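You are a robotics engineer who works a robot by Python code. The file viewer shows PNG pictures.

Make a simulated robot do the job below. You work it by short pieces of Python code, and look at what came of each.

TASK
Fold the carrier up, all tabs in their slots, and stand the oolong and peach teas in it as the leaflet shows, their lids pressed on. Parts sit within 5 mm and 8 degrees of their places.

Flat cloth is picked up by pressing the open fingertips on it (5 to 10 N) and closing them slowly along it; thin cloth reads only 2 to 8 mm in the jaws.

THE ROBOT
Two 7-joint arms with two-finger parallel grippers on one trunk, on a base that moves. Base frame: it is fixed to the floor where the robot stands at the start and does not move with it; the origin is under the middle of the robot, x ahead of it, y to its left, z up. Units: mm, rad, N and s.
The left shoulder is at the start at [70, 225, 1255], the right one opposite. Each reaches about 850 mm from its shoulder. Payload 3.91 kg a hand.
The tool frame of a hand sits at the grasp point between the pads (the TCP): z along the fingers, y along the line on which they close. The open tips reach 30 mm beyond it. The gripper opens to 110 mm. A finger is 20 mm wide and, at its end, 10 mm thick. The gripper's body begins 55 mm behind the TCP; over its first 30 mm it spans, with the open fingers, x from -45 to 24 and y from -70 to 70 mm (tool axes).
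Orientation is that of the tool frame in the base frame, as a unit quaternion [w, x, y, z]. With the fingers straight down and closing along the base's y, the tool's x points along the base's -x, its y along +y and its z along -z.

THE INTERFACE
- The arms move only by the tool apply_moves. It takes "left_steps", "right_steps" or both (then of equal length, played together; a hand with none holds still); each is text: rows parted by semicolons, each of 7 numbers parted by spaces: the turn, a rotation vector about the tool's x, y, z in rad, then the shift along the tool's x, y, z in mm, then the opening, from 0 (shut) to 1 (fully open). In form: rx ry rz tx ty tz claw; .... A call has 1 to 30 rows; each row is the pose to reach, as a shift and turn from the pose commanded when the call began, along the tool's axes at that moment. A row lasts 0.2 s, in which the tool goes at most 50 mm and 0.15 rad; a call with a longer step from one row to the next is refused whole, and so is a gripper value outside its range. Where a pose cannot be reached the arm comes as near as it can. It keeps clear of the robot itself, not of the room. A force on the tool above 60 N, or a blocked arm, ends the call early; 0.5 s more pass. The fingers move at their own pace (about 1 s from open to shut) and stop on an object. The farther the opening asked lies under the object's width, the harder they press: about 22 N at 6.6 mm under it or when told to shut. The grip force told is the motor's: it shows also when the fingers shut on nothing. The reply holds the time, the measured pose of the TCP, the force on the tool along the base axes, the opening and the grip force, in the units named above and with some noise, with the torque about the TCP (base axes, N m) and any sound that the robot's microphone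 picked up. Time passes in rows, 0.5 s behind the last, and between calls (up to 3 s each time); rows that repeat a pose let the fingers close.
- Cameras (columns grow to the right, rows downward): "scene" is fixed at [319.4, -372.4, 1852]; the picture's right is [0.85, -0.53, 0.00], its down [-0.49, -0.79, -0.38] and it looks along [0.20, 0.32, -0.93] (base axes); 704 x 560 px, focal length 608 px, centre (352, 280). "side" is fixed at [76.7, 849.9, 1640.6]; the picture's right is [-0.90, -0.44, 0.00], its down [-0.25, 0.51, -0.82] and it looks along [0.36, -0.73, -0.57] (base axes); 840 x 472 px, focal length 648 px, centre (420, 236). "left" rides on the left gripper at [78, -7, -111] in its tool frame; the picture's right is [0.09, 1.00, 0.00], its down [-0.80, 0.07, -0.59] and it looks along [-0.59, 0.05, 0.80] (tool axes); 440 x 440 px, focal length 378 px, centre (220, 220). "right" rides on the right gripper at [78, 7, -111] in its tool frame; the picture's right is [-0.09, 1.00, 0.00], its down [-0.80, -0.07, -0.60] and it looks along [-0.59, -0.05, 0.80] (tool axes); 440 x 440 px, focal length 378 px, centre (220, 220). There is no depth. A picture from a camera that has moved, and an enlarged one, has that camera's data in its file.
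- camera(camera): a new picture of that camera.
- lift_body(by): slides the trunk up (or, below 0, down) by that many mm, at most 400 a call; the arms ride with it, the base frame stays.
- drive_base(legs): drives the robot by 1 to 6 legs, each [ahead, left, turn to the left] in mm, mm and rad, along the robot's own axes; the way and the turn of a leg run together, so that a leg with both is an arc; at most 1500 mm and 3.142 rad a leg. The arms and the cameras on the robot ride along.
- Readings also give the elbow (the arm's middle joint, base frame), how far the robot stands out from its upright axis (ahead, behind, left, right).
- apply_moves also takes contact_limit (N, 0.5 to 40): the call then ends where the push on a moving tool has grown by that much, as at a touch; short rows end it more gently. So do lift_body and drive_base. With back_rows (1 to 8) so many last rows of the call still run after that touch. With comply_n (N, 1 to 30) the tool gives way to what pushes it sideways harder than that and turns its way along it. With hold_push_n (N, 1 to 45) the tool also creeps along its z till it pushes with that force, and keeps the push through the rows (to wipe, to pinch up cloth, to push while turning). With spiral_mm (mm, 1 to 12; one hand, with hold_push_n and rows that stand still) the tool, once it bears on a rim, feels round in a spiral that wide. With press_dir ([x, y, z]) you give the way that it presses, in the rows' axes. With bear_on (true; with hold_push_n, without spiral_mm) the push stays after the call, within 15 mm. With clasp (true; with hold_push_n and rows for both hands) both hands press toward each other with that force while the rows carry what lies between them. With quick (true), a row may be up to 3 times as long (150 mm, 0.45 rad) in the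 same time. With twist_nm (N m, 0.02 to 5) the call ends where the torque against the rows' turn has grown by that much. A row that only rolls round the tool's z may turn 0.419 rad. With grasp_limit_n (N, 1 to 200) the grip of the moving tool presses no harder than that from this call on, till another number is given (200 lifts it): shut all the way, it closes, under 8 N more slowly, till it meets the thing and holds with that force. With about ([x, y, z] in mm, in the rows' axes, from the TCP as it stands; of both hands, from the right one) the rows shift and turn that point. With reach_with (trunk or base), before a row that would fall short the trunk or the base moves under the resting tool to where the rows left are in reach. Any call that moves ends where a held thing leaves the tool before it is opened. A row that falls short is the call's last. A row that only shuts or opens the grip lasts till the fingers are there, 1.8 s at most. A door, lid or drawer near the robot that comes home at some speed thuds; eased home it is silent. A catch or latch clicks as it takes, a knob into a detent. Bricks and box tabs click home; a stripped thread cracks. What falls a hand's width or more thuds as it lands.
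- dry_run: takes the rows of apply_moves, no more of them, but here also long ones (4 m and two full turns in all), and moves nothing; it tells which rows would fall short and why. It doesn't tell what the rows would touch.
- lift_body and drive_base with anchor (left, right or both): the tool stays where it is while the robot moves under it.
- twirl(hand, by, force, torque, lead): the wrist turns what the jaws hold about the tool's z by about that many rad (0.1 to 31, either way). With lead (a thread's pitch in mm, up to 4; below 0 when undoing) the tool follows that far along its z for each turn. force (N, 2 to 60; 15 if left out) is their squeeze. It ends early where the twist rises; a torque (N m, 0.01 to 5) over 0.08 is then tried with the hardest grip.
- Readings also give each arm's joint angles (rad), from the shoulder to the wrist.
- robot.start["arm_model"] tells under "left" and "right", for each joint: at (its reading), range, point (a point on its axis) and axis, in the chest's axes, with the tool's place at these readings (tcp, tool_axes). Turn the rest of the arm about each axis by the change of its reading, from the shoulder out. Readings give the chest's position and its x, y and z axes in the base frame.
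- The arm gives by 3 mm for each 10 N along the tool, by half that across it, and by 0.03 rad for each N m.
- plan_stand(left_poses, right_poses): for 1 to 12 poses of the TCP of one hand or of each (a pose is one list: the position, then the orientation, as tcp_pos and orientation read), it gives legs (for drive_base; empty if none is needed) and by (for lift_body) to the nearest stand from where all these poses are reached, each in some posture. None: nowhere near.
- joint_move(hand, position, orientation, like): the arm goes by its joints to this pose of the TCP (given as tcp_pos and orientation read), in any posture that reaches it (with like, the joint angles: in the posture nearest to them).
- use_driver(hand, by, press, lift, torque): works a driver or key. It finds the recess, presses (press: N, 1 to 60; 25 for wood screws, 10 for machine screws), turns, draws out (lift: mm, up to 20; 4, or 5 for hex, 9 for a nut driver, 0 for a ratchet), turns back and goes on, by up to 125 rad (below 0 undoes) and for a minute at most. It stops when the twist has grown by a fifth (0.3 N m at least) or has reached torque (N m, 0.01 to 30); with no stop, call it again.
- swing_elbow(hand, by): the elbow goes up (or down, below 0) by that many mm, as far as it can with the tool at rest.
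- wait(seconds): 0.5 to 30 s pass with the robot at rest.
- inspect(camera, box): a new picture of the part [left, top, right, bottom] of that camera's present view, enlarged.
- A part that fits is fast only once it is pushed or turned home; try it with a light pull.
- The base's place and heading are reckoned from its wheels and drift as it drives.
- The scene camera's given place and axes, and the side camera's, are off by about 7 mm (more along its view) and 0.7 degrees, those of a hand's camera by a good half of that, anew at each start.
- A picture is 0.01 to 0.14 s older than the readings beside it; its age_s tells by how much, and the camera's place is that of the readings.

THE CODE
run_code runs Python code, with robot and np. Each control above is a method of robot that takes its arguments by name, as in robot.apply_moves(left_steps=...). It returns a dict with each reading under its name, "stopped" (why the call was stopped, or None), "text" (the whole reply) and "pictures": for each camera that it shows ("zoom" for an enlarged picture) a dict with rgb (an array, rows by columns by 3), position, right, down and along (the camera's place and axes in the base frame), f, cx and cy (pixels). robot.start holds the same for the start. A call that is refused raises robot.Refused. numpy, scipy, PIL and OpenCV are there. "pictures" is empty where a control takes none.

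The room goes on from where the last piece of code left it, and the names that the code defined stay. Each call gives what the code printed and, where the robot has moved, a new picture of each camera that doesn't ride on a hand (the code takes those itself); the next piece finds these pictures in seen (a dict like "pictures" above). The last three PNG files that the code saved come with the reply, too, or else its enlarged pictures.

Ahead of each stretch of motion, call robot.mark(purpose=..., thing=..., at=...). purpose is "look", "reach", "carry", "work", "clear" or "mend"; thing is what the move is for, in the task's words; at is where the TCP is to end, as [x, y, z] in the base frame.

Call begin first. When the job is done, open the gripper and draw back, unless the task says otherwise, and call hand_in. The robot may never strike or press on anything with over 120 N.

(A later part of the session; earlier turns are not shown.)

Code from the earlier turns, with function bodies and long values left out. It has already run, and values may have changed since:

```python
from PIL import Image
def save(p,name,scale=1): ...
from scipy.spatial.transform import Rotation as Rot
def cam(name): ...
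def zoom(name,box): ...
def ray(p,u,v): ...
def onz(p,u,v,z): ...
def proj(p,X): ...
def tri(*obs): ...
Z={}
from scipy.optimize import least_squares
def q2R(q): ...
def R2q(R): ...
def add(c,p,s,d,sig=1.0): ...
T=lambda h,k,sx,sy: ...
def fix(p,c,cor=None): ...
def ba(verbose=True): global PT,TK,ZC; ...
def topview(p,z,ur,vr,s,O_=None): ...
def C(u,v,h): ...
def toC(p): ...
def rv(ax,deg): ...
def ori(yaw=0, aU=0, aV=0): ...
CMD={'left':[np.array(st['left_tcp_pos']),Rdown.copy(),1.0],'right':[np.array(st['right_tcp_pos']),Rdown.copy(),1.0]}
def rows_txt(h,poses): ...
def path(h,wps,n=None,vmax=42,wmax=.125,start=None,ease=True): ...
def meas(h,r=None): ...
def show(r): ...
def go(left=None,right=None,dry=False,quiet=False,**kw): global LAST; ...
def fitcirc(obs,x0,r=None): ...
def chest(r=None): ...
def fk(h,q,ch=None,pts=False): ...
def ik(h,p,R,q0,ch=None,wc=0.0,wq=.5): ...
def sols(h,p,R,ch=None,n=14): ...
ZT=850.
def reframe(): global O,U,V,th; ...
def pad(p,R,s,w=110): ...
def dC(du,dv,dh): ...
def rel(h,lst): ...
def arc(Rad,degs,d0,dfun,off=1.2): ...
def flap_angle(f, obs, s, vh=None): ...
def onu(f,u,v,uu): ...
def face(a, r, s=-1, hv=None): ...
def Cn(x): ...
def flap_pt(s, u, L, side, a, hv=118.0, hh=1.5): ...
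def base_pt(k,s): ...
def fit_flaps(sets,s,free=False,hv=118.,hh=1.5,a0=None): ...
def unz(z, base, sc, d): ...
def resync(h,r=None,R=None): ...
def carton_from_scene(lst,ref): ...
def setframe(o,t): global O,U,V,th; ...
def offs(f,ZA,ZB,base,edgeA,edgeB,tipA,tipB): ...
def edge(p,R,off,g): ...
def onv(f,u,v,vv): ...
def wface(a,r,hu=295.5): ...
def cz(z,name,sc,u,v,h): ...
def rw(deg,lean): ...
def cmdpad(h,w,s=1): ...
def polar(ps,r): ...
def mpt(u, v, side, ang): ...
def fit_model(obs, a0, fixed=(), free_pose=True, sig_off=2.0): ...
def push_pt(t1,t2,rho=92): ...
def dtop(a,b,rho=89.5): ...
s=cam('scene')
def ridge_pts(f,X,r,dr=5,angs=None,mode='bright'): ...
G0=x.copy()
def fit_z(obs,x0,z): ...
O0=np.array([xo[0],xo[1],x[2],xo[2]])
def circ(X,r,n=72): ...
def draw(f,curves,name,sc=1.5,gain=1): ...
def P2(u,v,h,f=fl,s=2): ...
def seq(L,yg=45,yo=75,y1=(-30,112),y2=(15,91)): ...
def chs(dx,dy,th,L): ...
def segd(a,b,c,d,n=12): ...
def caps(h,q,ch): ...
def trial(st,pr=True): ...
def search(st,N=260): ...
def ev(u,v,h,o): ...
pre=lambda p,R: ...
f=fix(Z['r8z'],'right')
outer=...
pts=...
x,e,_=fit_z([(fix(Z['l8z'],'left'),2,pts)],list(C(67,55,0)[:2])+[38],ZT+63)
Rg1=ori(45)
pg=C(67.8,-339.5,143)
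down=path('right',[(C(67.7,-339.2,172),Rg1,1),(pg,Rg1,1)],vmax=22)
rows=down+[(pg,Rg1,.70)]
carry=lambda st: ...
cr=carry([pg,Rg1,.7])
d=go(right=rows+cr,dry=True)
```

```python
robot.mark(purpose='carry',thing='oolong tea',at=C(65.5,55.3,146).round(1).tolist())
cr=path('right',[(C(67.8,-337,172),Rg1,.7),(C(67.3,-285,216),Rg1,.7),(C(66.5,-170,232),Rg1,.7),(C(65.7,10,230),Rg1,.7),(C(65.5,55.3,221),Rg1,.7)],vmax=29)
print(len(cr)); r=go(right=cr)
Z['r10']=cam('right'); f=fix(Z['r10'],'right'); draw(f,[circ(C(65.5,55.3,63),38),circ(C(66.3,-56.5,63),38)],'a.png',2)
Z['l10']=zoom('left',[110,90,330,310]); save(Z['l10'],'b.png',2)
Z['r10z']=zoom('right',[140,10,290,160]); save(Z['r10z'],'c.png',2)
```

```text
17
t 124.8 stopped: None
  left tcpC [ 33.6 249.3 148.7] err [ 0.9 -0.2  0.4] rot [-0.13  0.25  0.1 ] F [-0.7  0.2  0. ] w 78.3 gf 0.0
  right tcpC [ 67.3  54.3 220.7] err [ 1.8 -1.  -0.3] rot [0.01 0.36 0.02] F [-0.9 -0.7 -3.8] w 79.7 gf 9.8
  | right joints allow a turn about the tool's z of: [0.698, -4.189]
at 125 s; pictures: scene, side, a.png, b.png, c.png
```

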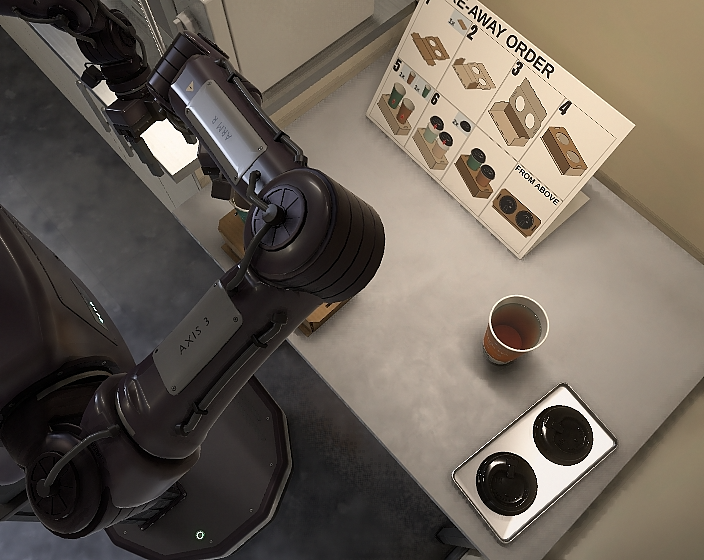

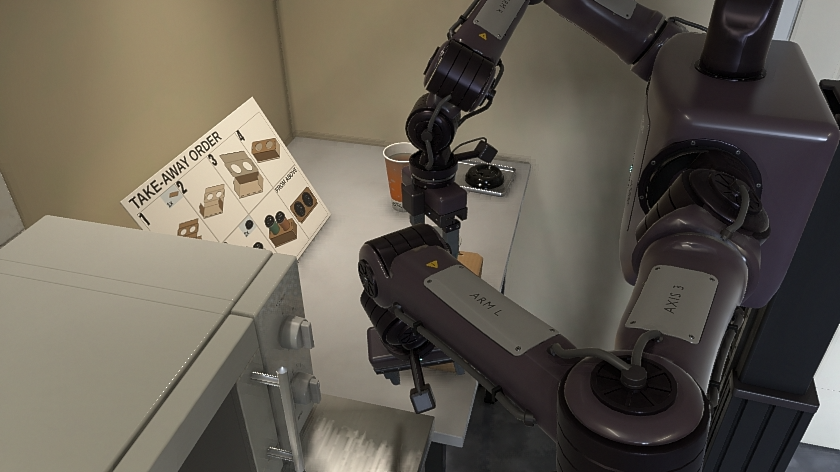

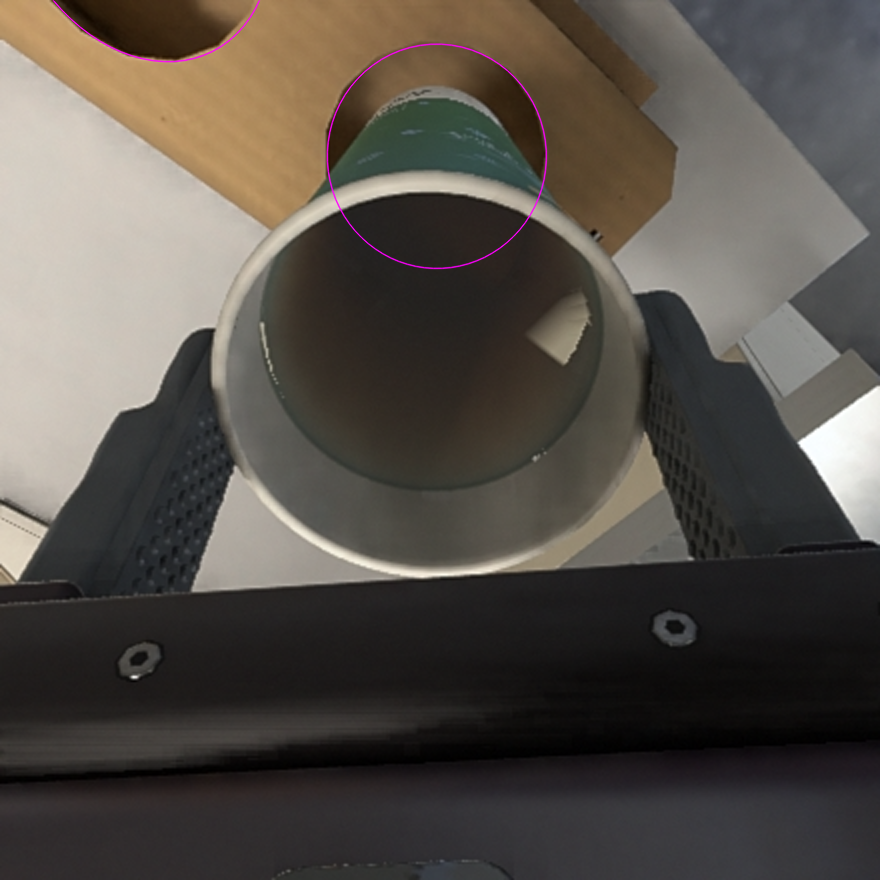

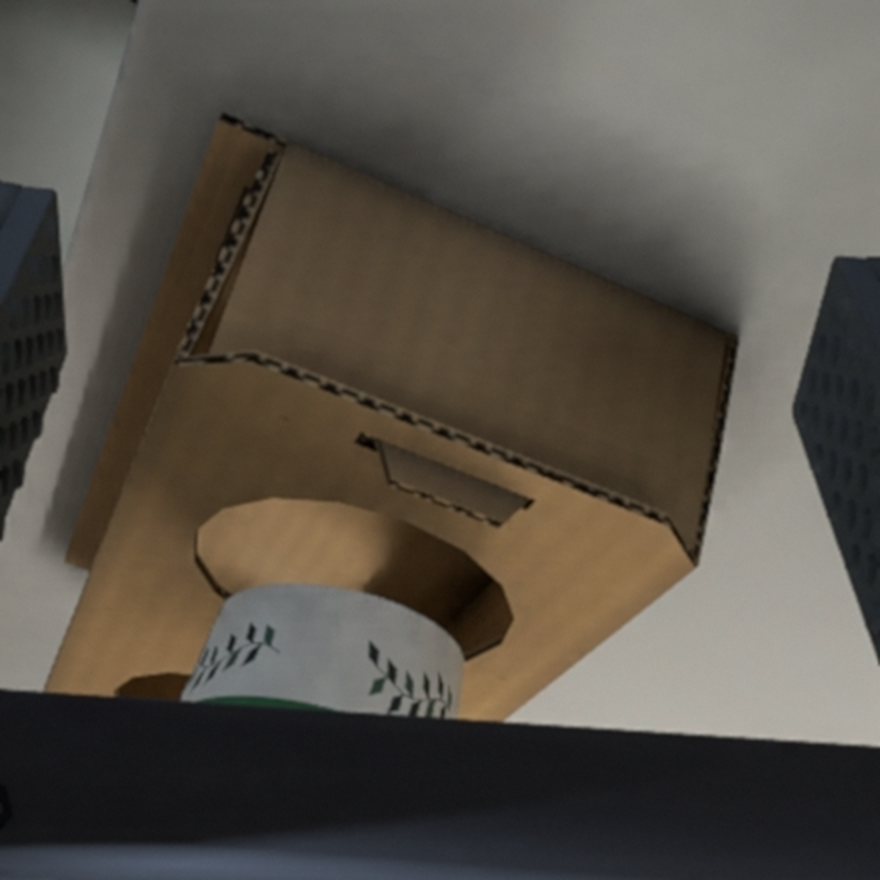

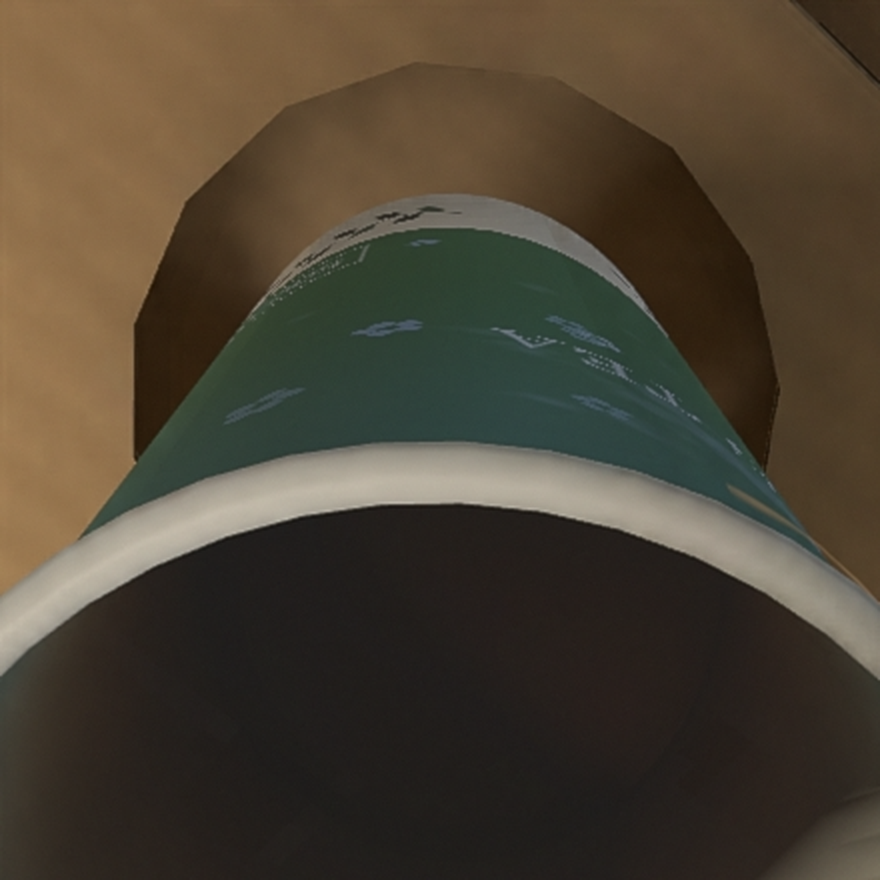

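```python
f=fix(Z['r10z'],'right')
def fit_zr(obs,x0,z,r):
    def g(x): return np.concatenate([[np.linalg.norm(onz(p,(u+.5)/s,(v+.5)/s,z)[:2]-x[:2])-r for u,v in pts] for p,s,pts in obs])
    s_=least_squares(g,x0[:2]); return toC([s_.x[0],s_.x[1],z]).round(2),np.abs(s_.fun).max().round(2)
print('hole',fit_zr([(f,2,[(134,325),(185,202),(284,107),(415,62),(553,76),(673,148),(752,262),(779,390),(134,460)])],C(66,55,0),ZT+63,38))
print('foot',fit_zr([(f,2,[(300,255),(360,210),(445,193),(520,205),(590,247)])],C(66,55,0),ZT+77.9,29.5))
print('foot L',fit_zr([(fix(Z['l10'],'left'),2,[(224,600),(260,586),(310,584),(370,594),(420,613),(455,638),(464,660)])],C(66,55,0),ZT+77.9,29.5))
P,R=meas('right')
def tool_xy(z,name,sc,u,v,tz,P,R):
    o,d=ray(fix(z,name),(u+.5)/sc,(v+.5)/sc); o=R.T@(o-P); d=R.T@d; return (o+d*(tz-o[2])/d[2]).round(1)
print([tool_xy(Z['r10'],'right',2,u,v,8,P,R) for u,v in [(212,385),(651,370),(430,170),(440,578)]])
```

```text
hole (array([65.15, 53.91, 63.  ]), np.float64(0.51))
foot (array([67.18, 55.37, 77.9 ]), np.float64(0.72))
foot L (array([68.99, 60.16, 77.9 ]), np.float64(1.42))
[array([  8.6, -39.2,   8. ]), array([ 4.5, 41.6,  8. ]), array([44. ,  4.9,  8. ]), array([-46.6,  -1.8,   8. ])]
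at 125 s; pictures: none, as the robot has not moved
```

```python
robot.mark(purpose='carry',thing='oolong tea',at=C(65.3,53.5,145.5).round(1).tolist())
pL=C(63.6,54.3,144.8)
rows=path('right',[(C(63.8,54.3,200),Rg1,.7),(C(63.6,54.3,152),Rg1,.7)],vmax=20)+[(C(63.6,54.3,148),Rg1,.7),(C(63.6,54.3,146),Rg1,.7),(pL,Rg1,.7)]
print(len(rows)); r=go(right=rows)
Z['r11z']=zoom('right',[120,0,320,200]); save(Z['r11z'],'a.png',2)
Z['l11']=zoom('left',[110,90,330,310]); save(Z['l11'],'b.png',2)
```

```text
8
t 126.6 stopped: None
  left tcpC [ 33.5 249.5 148.8] err [ 0.7 -0.1  0.5] rot [-0.19  0.14  0.02] F [0.2 0.2 0.1] w 78.3 gf 0.0
  right tcpC [ 63.2  53.2 146.6] err [-0.4 -1.1  1.8] rot [-0.03  0.11  0.02] F [-0.4 -1.2  1.6] w 79.8 gf 8.8
  | right joints allow a turn about the tool's z of: [0.698, -3.142]
at 127 s; pictures: scene, side, a.png, b.png
```

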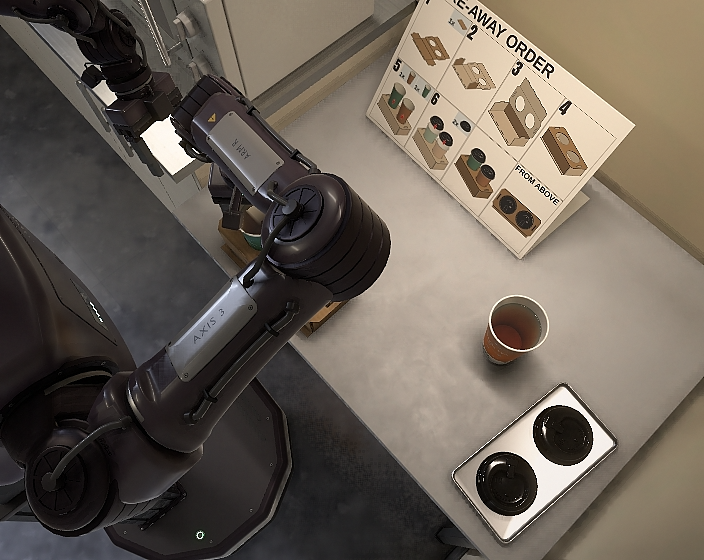

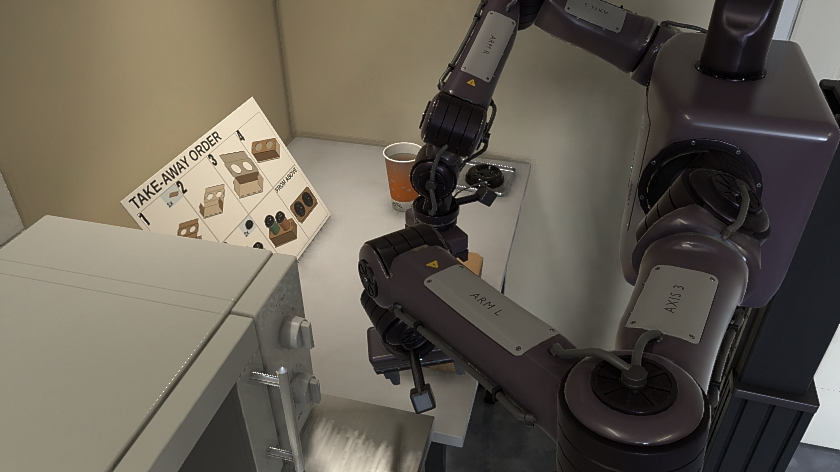

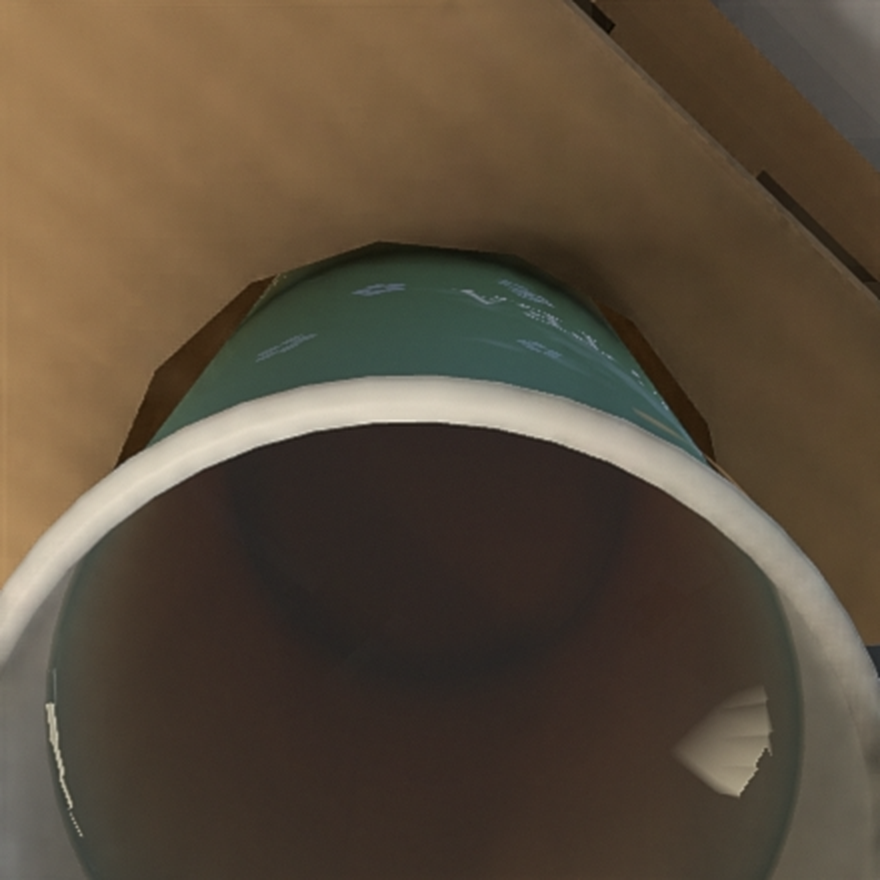

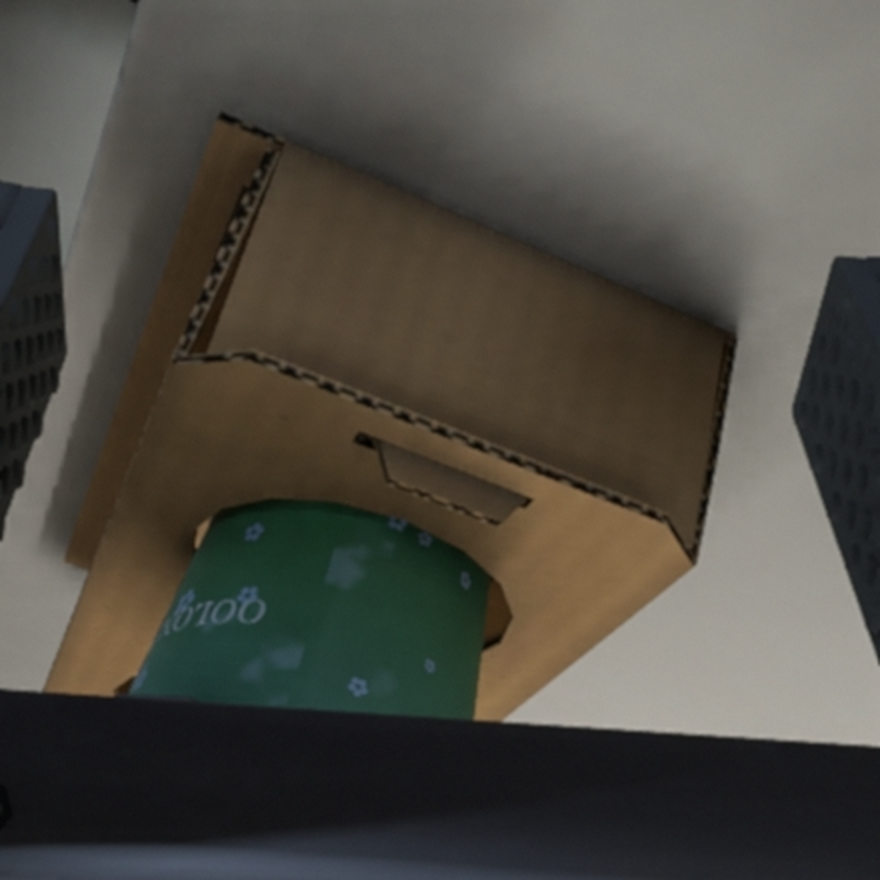

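```python
robot.mark(purpose='clear',thing='oolong tea',at=C(66,40,190).round(1).tolist())
r=go(right=[(pL,Rg1,1)])
OC2=np.array([225.7,-356.2])
rows=path('right',[(C(64,52,176),Rg1,1),(C(85,-10,197),Rg1,1),(C(200,-300,203),Rg1,1),(C(*OC2,193),Rg1,1)])
print(len(rows)); d=go(right=rows+[(C(*OC2,143),Rg1,1),(C(*OC2,200),Rg1,1),(C(190,-290,228),Rg1,1)],dry=True)
if 'every row' in d['text'] and r['right_gripper_width']>104:
    robot.mark(purpose='reach',thing='peach tea',at=C(*OC2,143).round(1).tolist())
    r=go(right=rows)
    Z['r12z']=zoom('right',[100,10,320,230]); draw(fix(Z['r12z'],'right'),[circ(C(*OC2,135),45)],'a.png',2)
    Z['s12']=zoom('scene',[205,150,385,340]); save(Z['s12'],'b.png',1.5)
```

```text
t 128.4 stopped: None
  left tcpC [ 33.6 249.5 148.6] err [ 0.8 -0.1  0.3] rot [-0.03  0.15  0.02] F [ 0.4 -0.6 -0.6] w 78.3 gf 0.0
  right tcpC [ 63.8  52.5 147.9] err [ 0.2 -1.8  3.1] rot [-0.13  0.44  0.02] F [-0.2 -0.6  0.7] w 110.0 gf 0.1
  | right joints allow a turn about the tool's z of: [0.698, -3.142]
13
16 rows: every row is in reach
t 131.8 stopped: None
  left tcpC [ 32.4 250.  149.5] err [-0.4  0.5  1.2] rot [-0.03  0.15  0.02] F [0.2 0.4 0. ] w 78.3 gf 0.1
  right tcpC [ 227.6 -359.5  193.6] err [ 1.9 -3.3  0.6] rot [-0.11 -0.03  0.02] F [-0.2  0.1 -0.4] w 110.0 gf 0.1
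  | right joints allow a turn about the tool's z of: [1.92, -4.189]
at 132 s; pictures: scene, side, a.png, b.png
```

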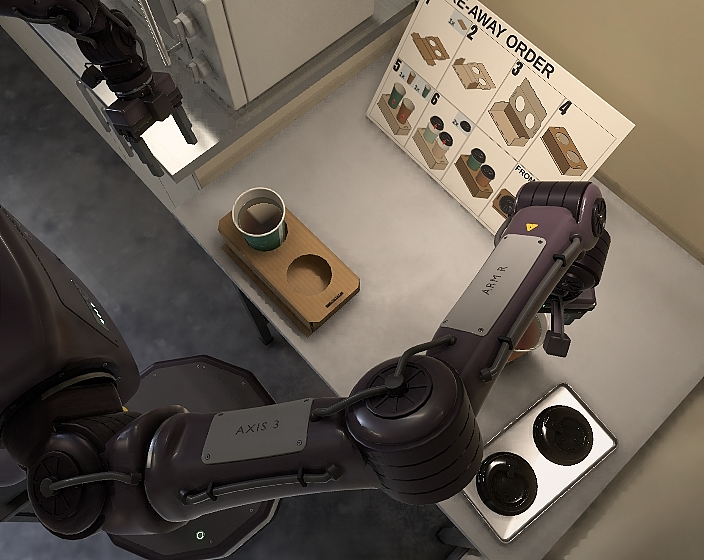

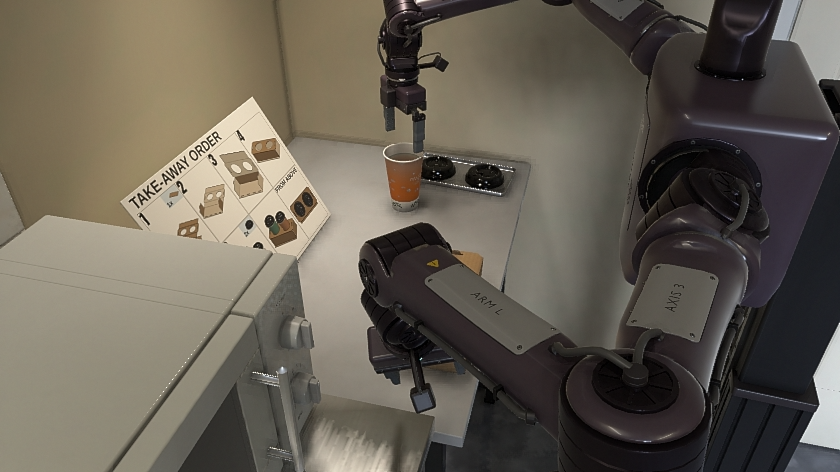

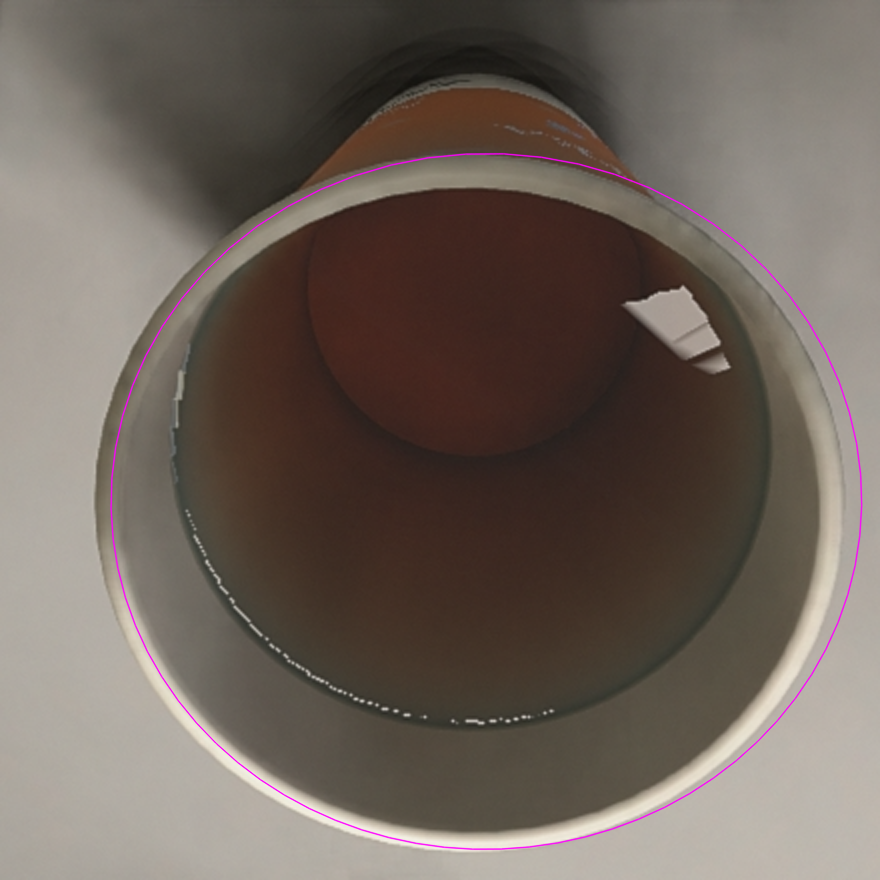

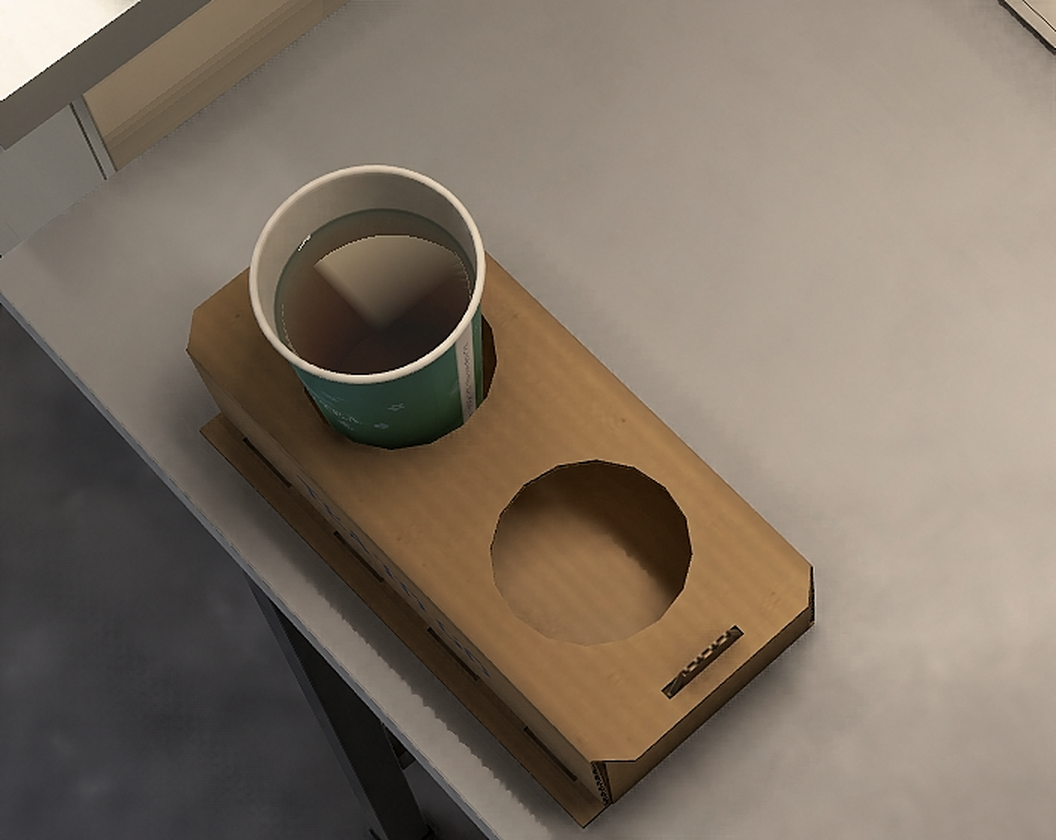

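```python
f=fix(Z['s12'],'scene')
x=np.r_[C(66,55,138)[:2],43.2]
for it in range(3):
    pts=ridge_pts(f,[x[0],x[1],ZT+138.5],x[2],4); x,e,sd_=fit_z([(f,1,pts)],x,ZT+138.5)
print('green rim',toC([x[0],x[1],ZT+138.5]).round(2),x[2].round(2),e.round(2),sd_.round(2))
print('hole L',fit_zr([(f,1.5,[(304,393),(324,424),(356,444),(394,449),(431,441),(488,393),(497,358),(490,324)])],C(66,55,0),ZT+63,38))
print('hole R',fit_zr([(f,1.5,[(491,549),(500,516),(523,486),(556,467),(596,460),(633,468),(665,488),(687,518),(693,553),(683,587),(661,617),(627,637),(589,645),(550,638),(517,617),(497,585)])],C(66,-55,0),ZT+63,38))
f=fix(Z['r12z'],'right')
outer=[(94,500),(105,410),(160,300),(300,188),(470,156),(640,190),(770,296),(846,500),(820,640),(720,765),(600,830),(470,851),(330,826),(200,745),(122,630)]
x,e,sd_=fit_z([(f,2,outer)],[O0[0],O0[1],45],985); OC3=toC([x[0],x[1],985]); print(OC3.round(2),x[2],e)
```

```text
green rim [ 64.39  55.3  138.5 ] 42.17 0.92 0.56
hole L (array([65.77, 55.52, 63.  ]), np.float64(0.6))
hole R (array([ 67.49, -56.18,  63.  ]), np.float64(0.5))
[ 227.07 -357.5   135.  ] 45.20743906366275 0.36643882932952465
at 132 s; pictures: none, as the robot has not moved
```

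```python
Z['s12b']=zoom('scene',[222,178,297,248]); f=fix(Z['s12b'],'scene')
X=C(64.4,55.3,137.7)
draw(f,[circ(X,45)],'a.png',1.5)
pts=ridge_pts(f,X,45,1.8,mode='down'); x,e,sd_=fit_z([(f,1,pts)],[X[0],X[1],45],X[2]); print(toC([x[0],x[1],X[2]]).round(2),x[2],e,sd_)
print(np.round([np.linalg.norm(onz(f,u+.5,v+.5,X[2])[:2]-x[:2]) for u,v in pts],1))
print(r['text'])
```

```text
[ 64.22  54.89 137.7 ] 44.29077300553368 2.1725632471419942 0.7663485416246791
[43.3 43.5 43.6 43.7 44.  44.2 44.4 44.5 44.7 44.7 44.9 44.8 44.7 44.7
 44.6 44.4 44.2 44.  43.8 43.8 43.6 43.5 44.5 46.3 46.  45.5 43.3 43.4
 43.3 43.4 43.6 43.7 43.9 44.1 44.4 44.5 44.6 44.7 45.  45.  45.  45.1
 45.  44.7 44.5 44.3 44.1 43.9 43.6 43.2 44.2 43.1 42.9 43.  46.5 44.1
 44.9 44.5 45.  45.1]
t: 131.8
left_tcp_pos: [346.9, 299.7, 999.5]
left_orientation: [0.125, 0.483, 0.848, -0.179]
left_wrist_force: [0.1, 0.4, 0.0]
left_ft_torque: [-0.01, 0.03, 0.03]
left_gripper_width: 78.3
left_grasp_force: 0.1
left_joint angles: [1.983, 1.435, -2.094, 2.196, -1.154, 0.312, 1.171]
left_elbow: [71.6, 536.1, 1281.8]
right_tcp_pos: [668.1, -253.9, 1043.6]
right_orientation: [0.0, -0.48, 0.877, -0.001]
right_wrist_force: [-0.2, 0.1, -0.4]
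right_ft_torque: [0.0, 0.03, -0.01]
right_gripper_width: 110.0
right_grasp_force: 0.1
right_joint angles: [2.037, 0.611, -2.368, 1.166, -1.237, 0.543, 1.216]
right_elbow: [388.0, -332.7, 1367.6]
right joints allow a turn about the tool's z of: [1.92, -4.189]
trunk travel left (down, up): [-762.0, 178.0]
robot x, y, heading: [26.3, 2.2, 0.152]
stands out: [654.0, 265.0, 591.0, 463.0]
chest position: [31.4, 2.6, 1266.7]
chest axes: [[0.9883, 0.1523, -0.004], [-0.1523, 0.9883, -0.0003], [0.0039, 0.0009, 1.0]]
at 132 s; pictures: a.png
```

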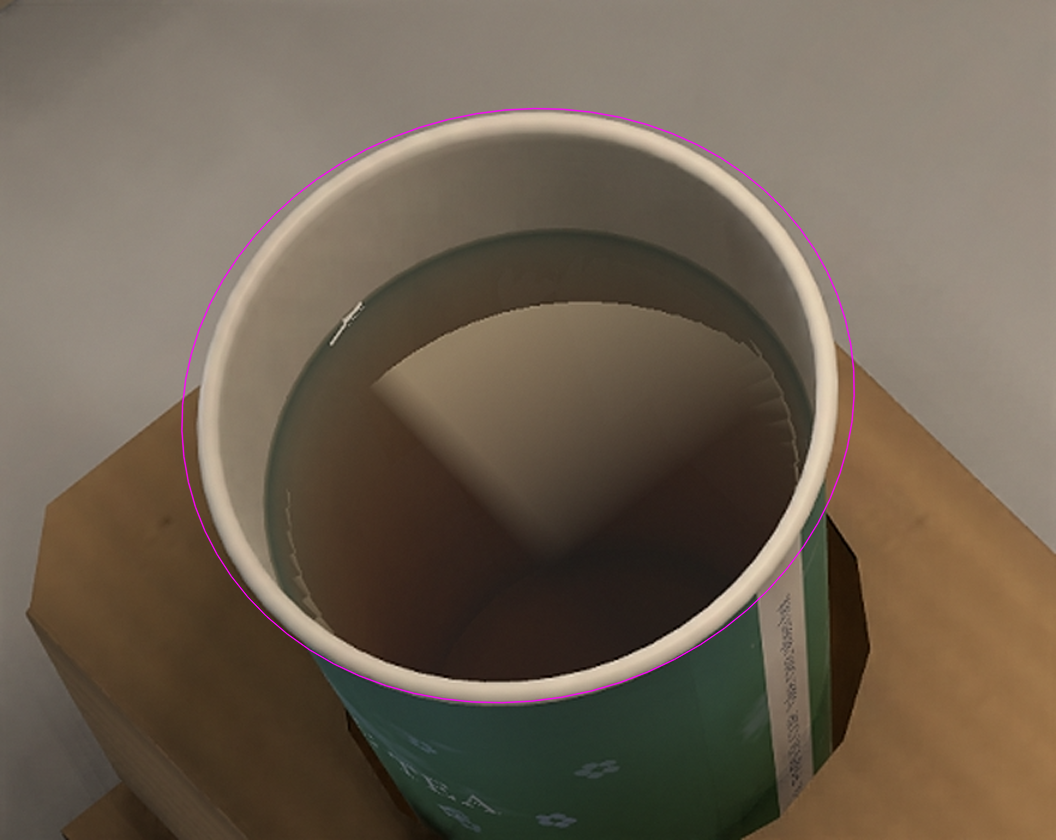

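```python
err=meas('right')[0]-CMD['right'][0]
pg2=C(OC3[0],OC3[1],143)-err
GP=.755
rows=path('right',[(pg2+[0,0,28],Rg1,1),(pg2,Rg1,1)],vmax=22)+[(pg2,Rg1,GP)]
robot.mark(purpose='reach',thing='peach tea',at=C(OC3[0],OC3[1],143).round(1).tolist())
r=go(right=rows,grasp_limit_n=6)
Z['r13']=cam('right'); save(Z['r13'],'a.png',2)
Z['s13b']=zoom('scene',[222,178,297,248]); draw(fix(Z['s13b'],'scene'),[circ(C(64.4,55.3,137.7),45)],'b.png',1.5)
```

```text
t 135.5 stopped: None
  left tcpC [ 32.4 249.8 149.5] err [-0.3  0.3  1.2] rot [-0.03  0.15  0.02] F [-0.1  0.9  0.3] w 78.3 gf 0.1
  right tcpC [ 228.7 -357.   141.4] err [ 3.5 -2.7 -1. ] rot [0.08 0.14 0.02] F [ 0.5 -0.2  0.2] w 85.0 gf 5.2
  | right joints allow a turn about the tool's z of: [1.92, -4.363]
at 136 s; pictures: scene, side, a.png, b.png
```

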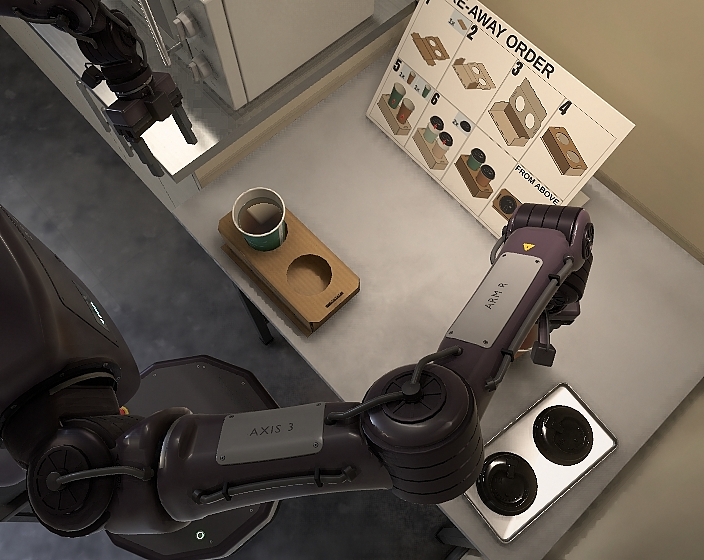

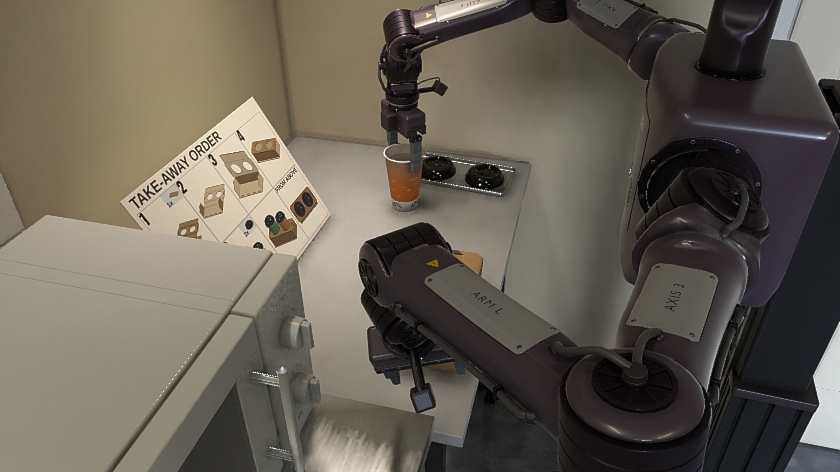

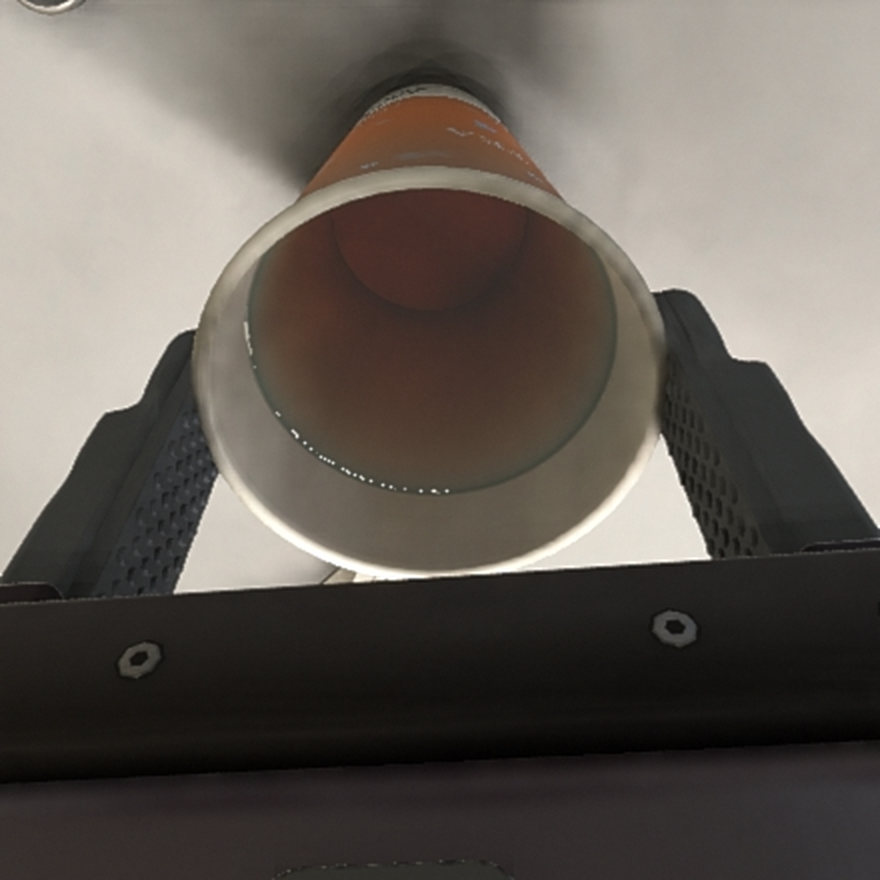

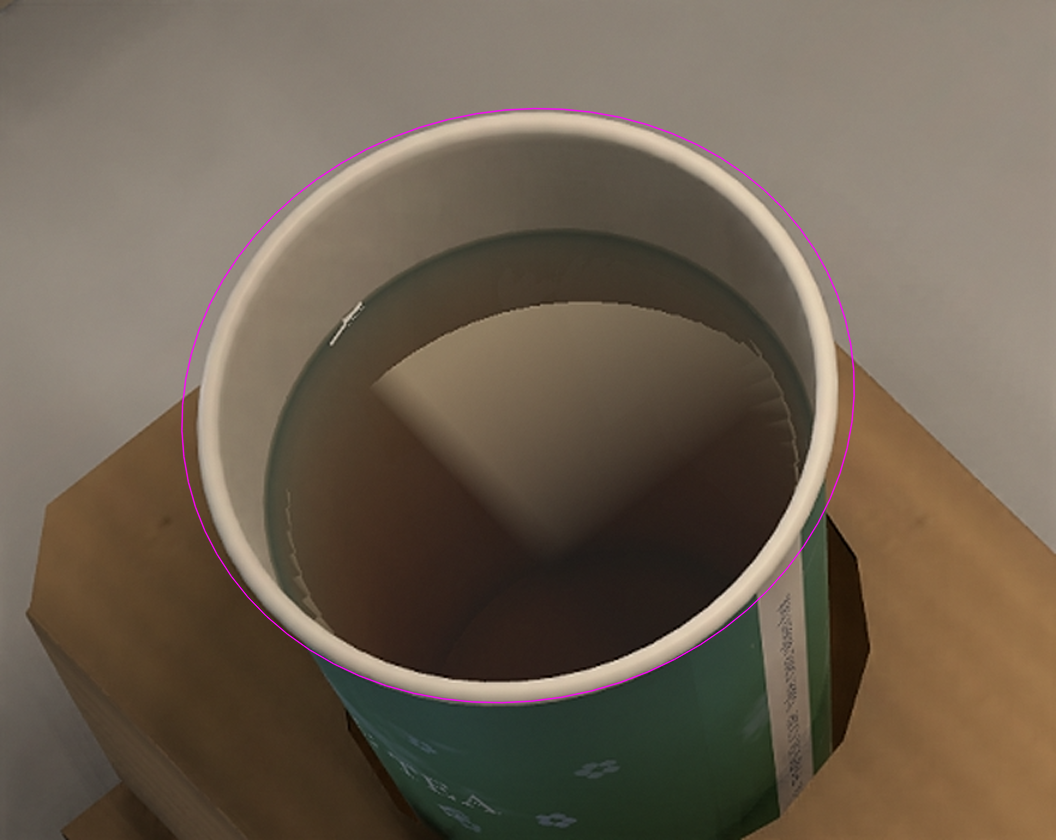

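```python
Z['r13z']=zoom('right',[150,20,290,160])
robot.mark(purpose='carry',thing='peach tea',at=C(66.3,-56.5,145).round(1).tolist())
r=go(right=rel('right',[(0,0,2),(0,0,7),(0,0,12)]))
Z['r14z']=zoom('right',[150,20,290,160]); 
Image.fromarray(np.hstack([Z['r13z']['rgb'],Z['r14z']['rgb']])).resize((1320,660)).save('a.png')
Z['d14']=zoom('side',[360,120,460,220]); save(Z['d14'],'b.png',1.2)
def col_edges(z,c):
    g=z['rgb'].astype(float).mean(2)[:,c-3:c+4].mean(1); d=np.gradient(g); return np.argsort(-np.abs(d))[:8]
print(sorted(col_edges(Z['r13z'],215)),sorted(col_edges(Z['r14z'],215)))
```

```text
t 136.6 stopped: None
  left tcpC [ 32.5 249.8 149.6] err [-0.3  0.3  1.3] rot [-0.03  0.15  0.02] F [ 0.   0.2 -0.3] w 78.3 gf 0.2
  right tcpC [ 226.  -355.   152.3] err [ 0.9 -0.8 -2.1] rot [0.05 0.25 0.02] F [-0.4  0.1 -3.4] w 84.4 gf 3.0
  | right joints allow a turn about the tool's z of: [1.92, -4.363]
[np.int64(69), np.int64(86), np.int64(87), np.int64(197), np.int64(198), np.int64(231), np.int64(232), np.int64(233)] [np.int64(81), np.int64(91), np.int64(92), np.int64(168), np.int64(169), np.int64(200), np.int64(201), np.int64(202)]
at 137 s; pictures: scene, side, a.png, b.png
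```

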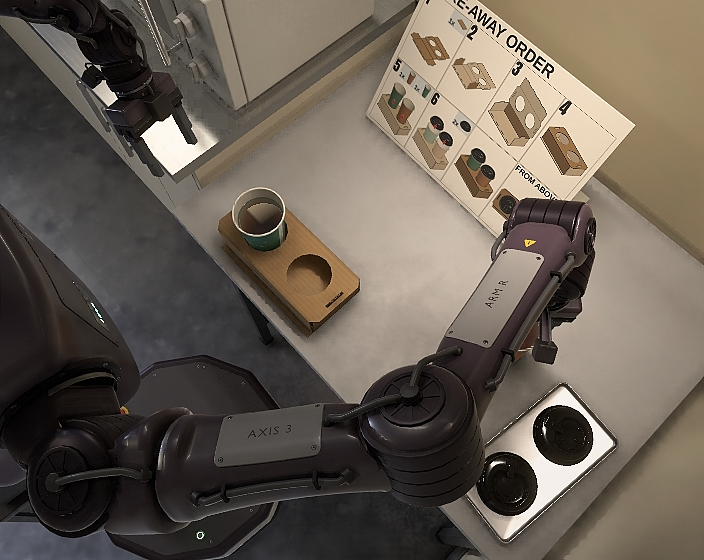

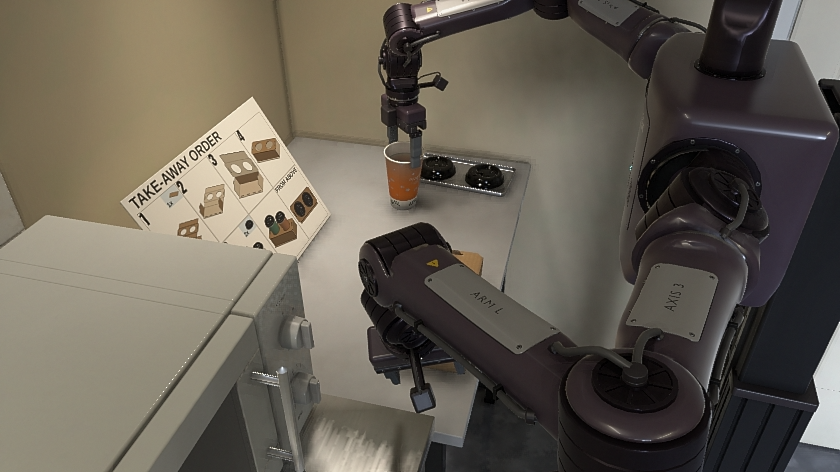

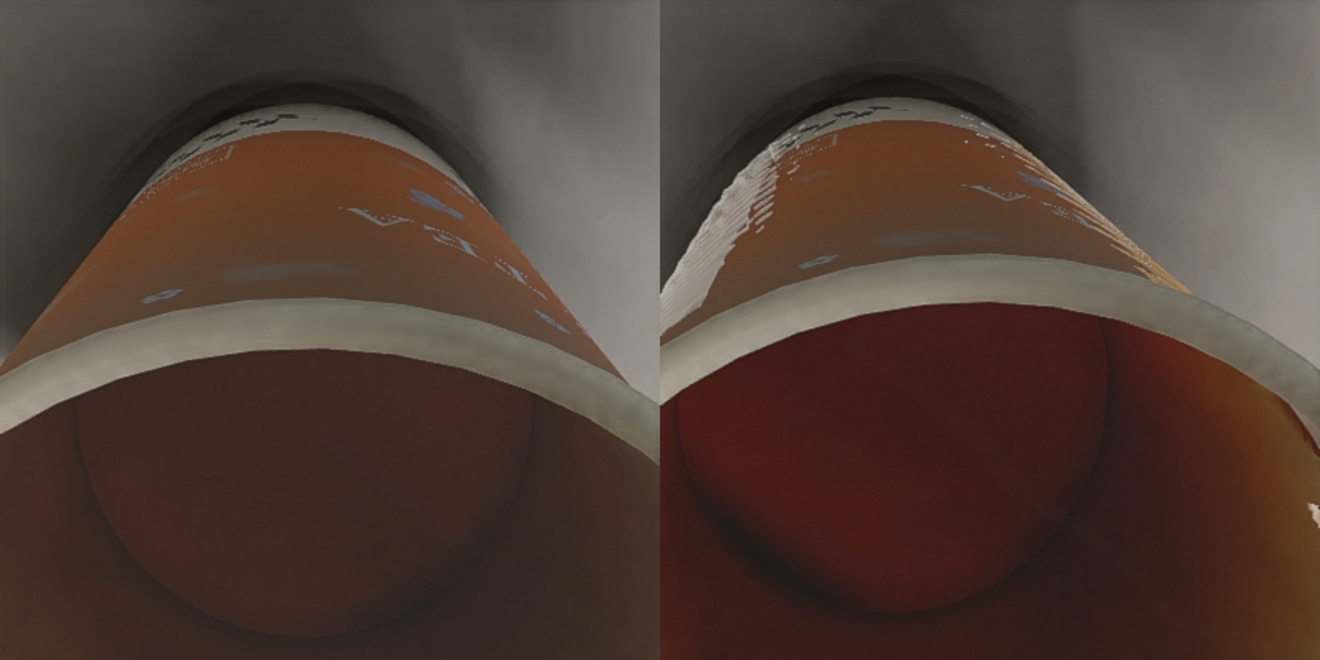

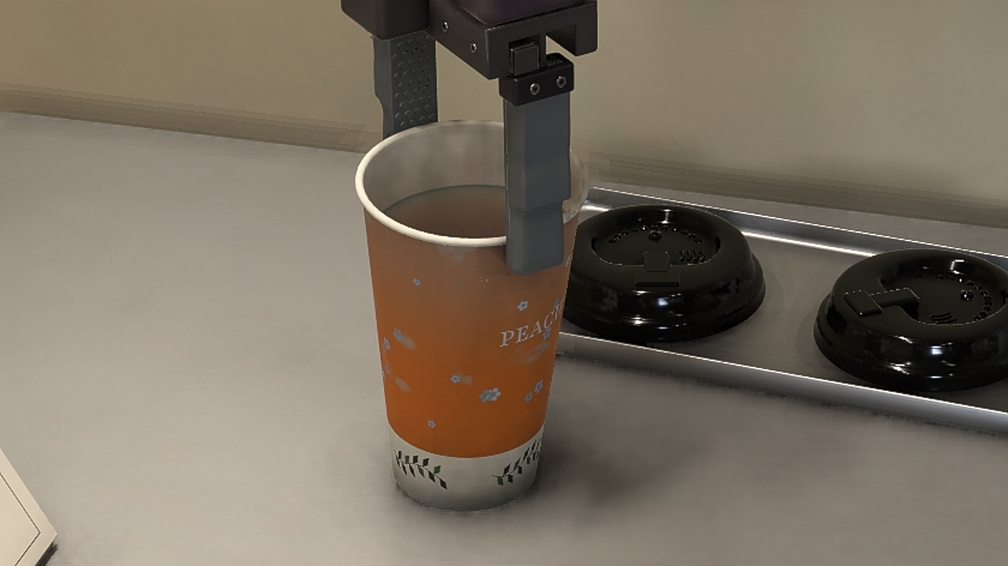

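```python
Z['r14']=cam('right'); save(Z['r14'],'a.png',2)
Z['r14b']=zoom('right',[80,40,350,310]); save(Z['r14b'],'b.png',2)
Z['d14']=zoom('side',[370,135,440,215]); save(Z['d14'],'c.png',1.5)
print(meas('right'))
```

```text
(array([ 665.6, -249.9, 1002.3]), array([[-5.38977163e-01, -8.42308516e-01, -4.47008306e-03],
       [-8.42316519e-01,  5.38983166e-01, -1.66077392e-04],
       [ 2.54918792e-03,  3.67571288e-03, -9.99989995e-01]]))
at 137 s; pictures: a.png, b.png, c.png
```

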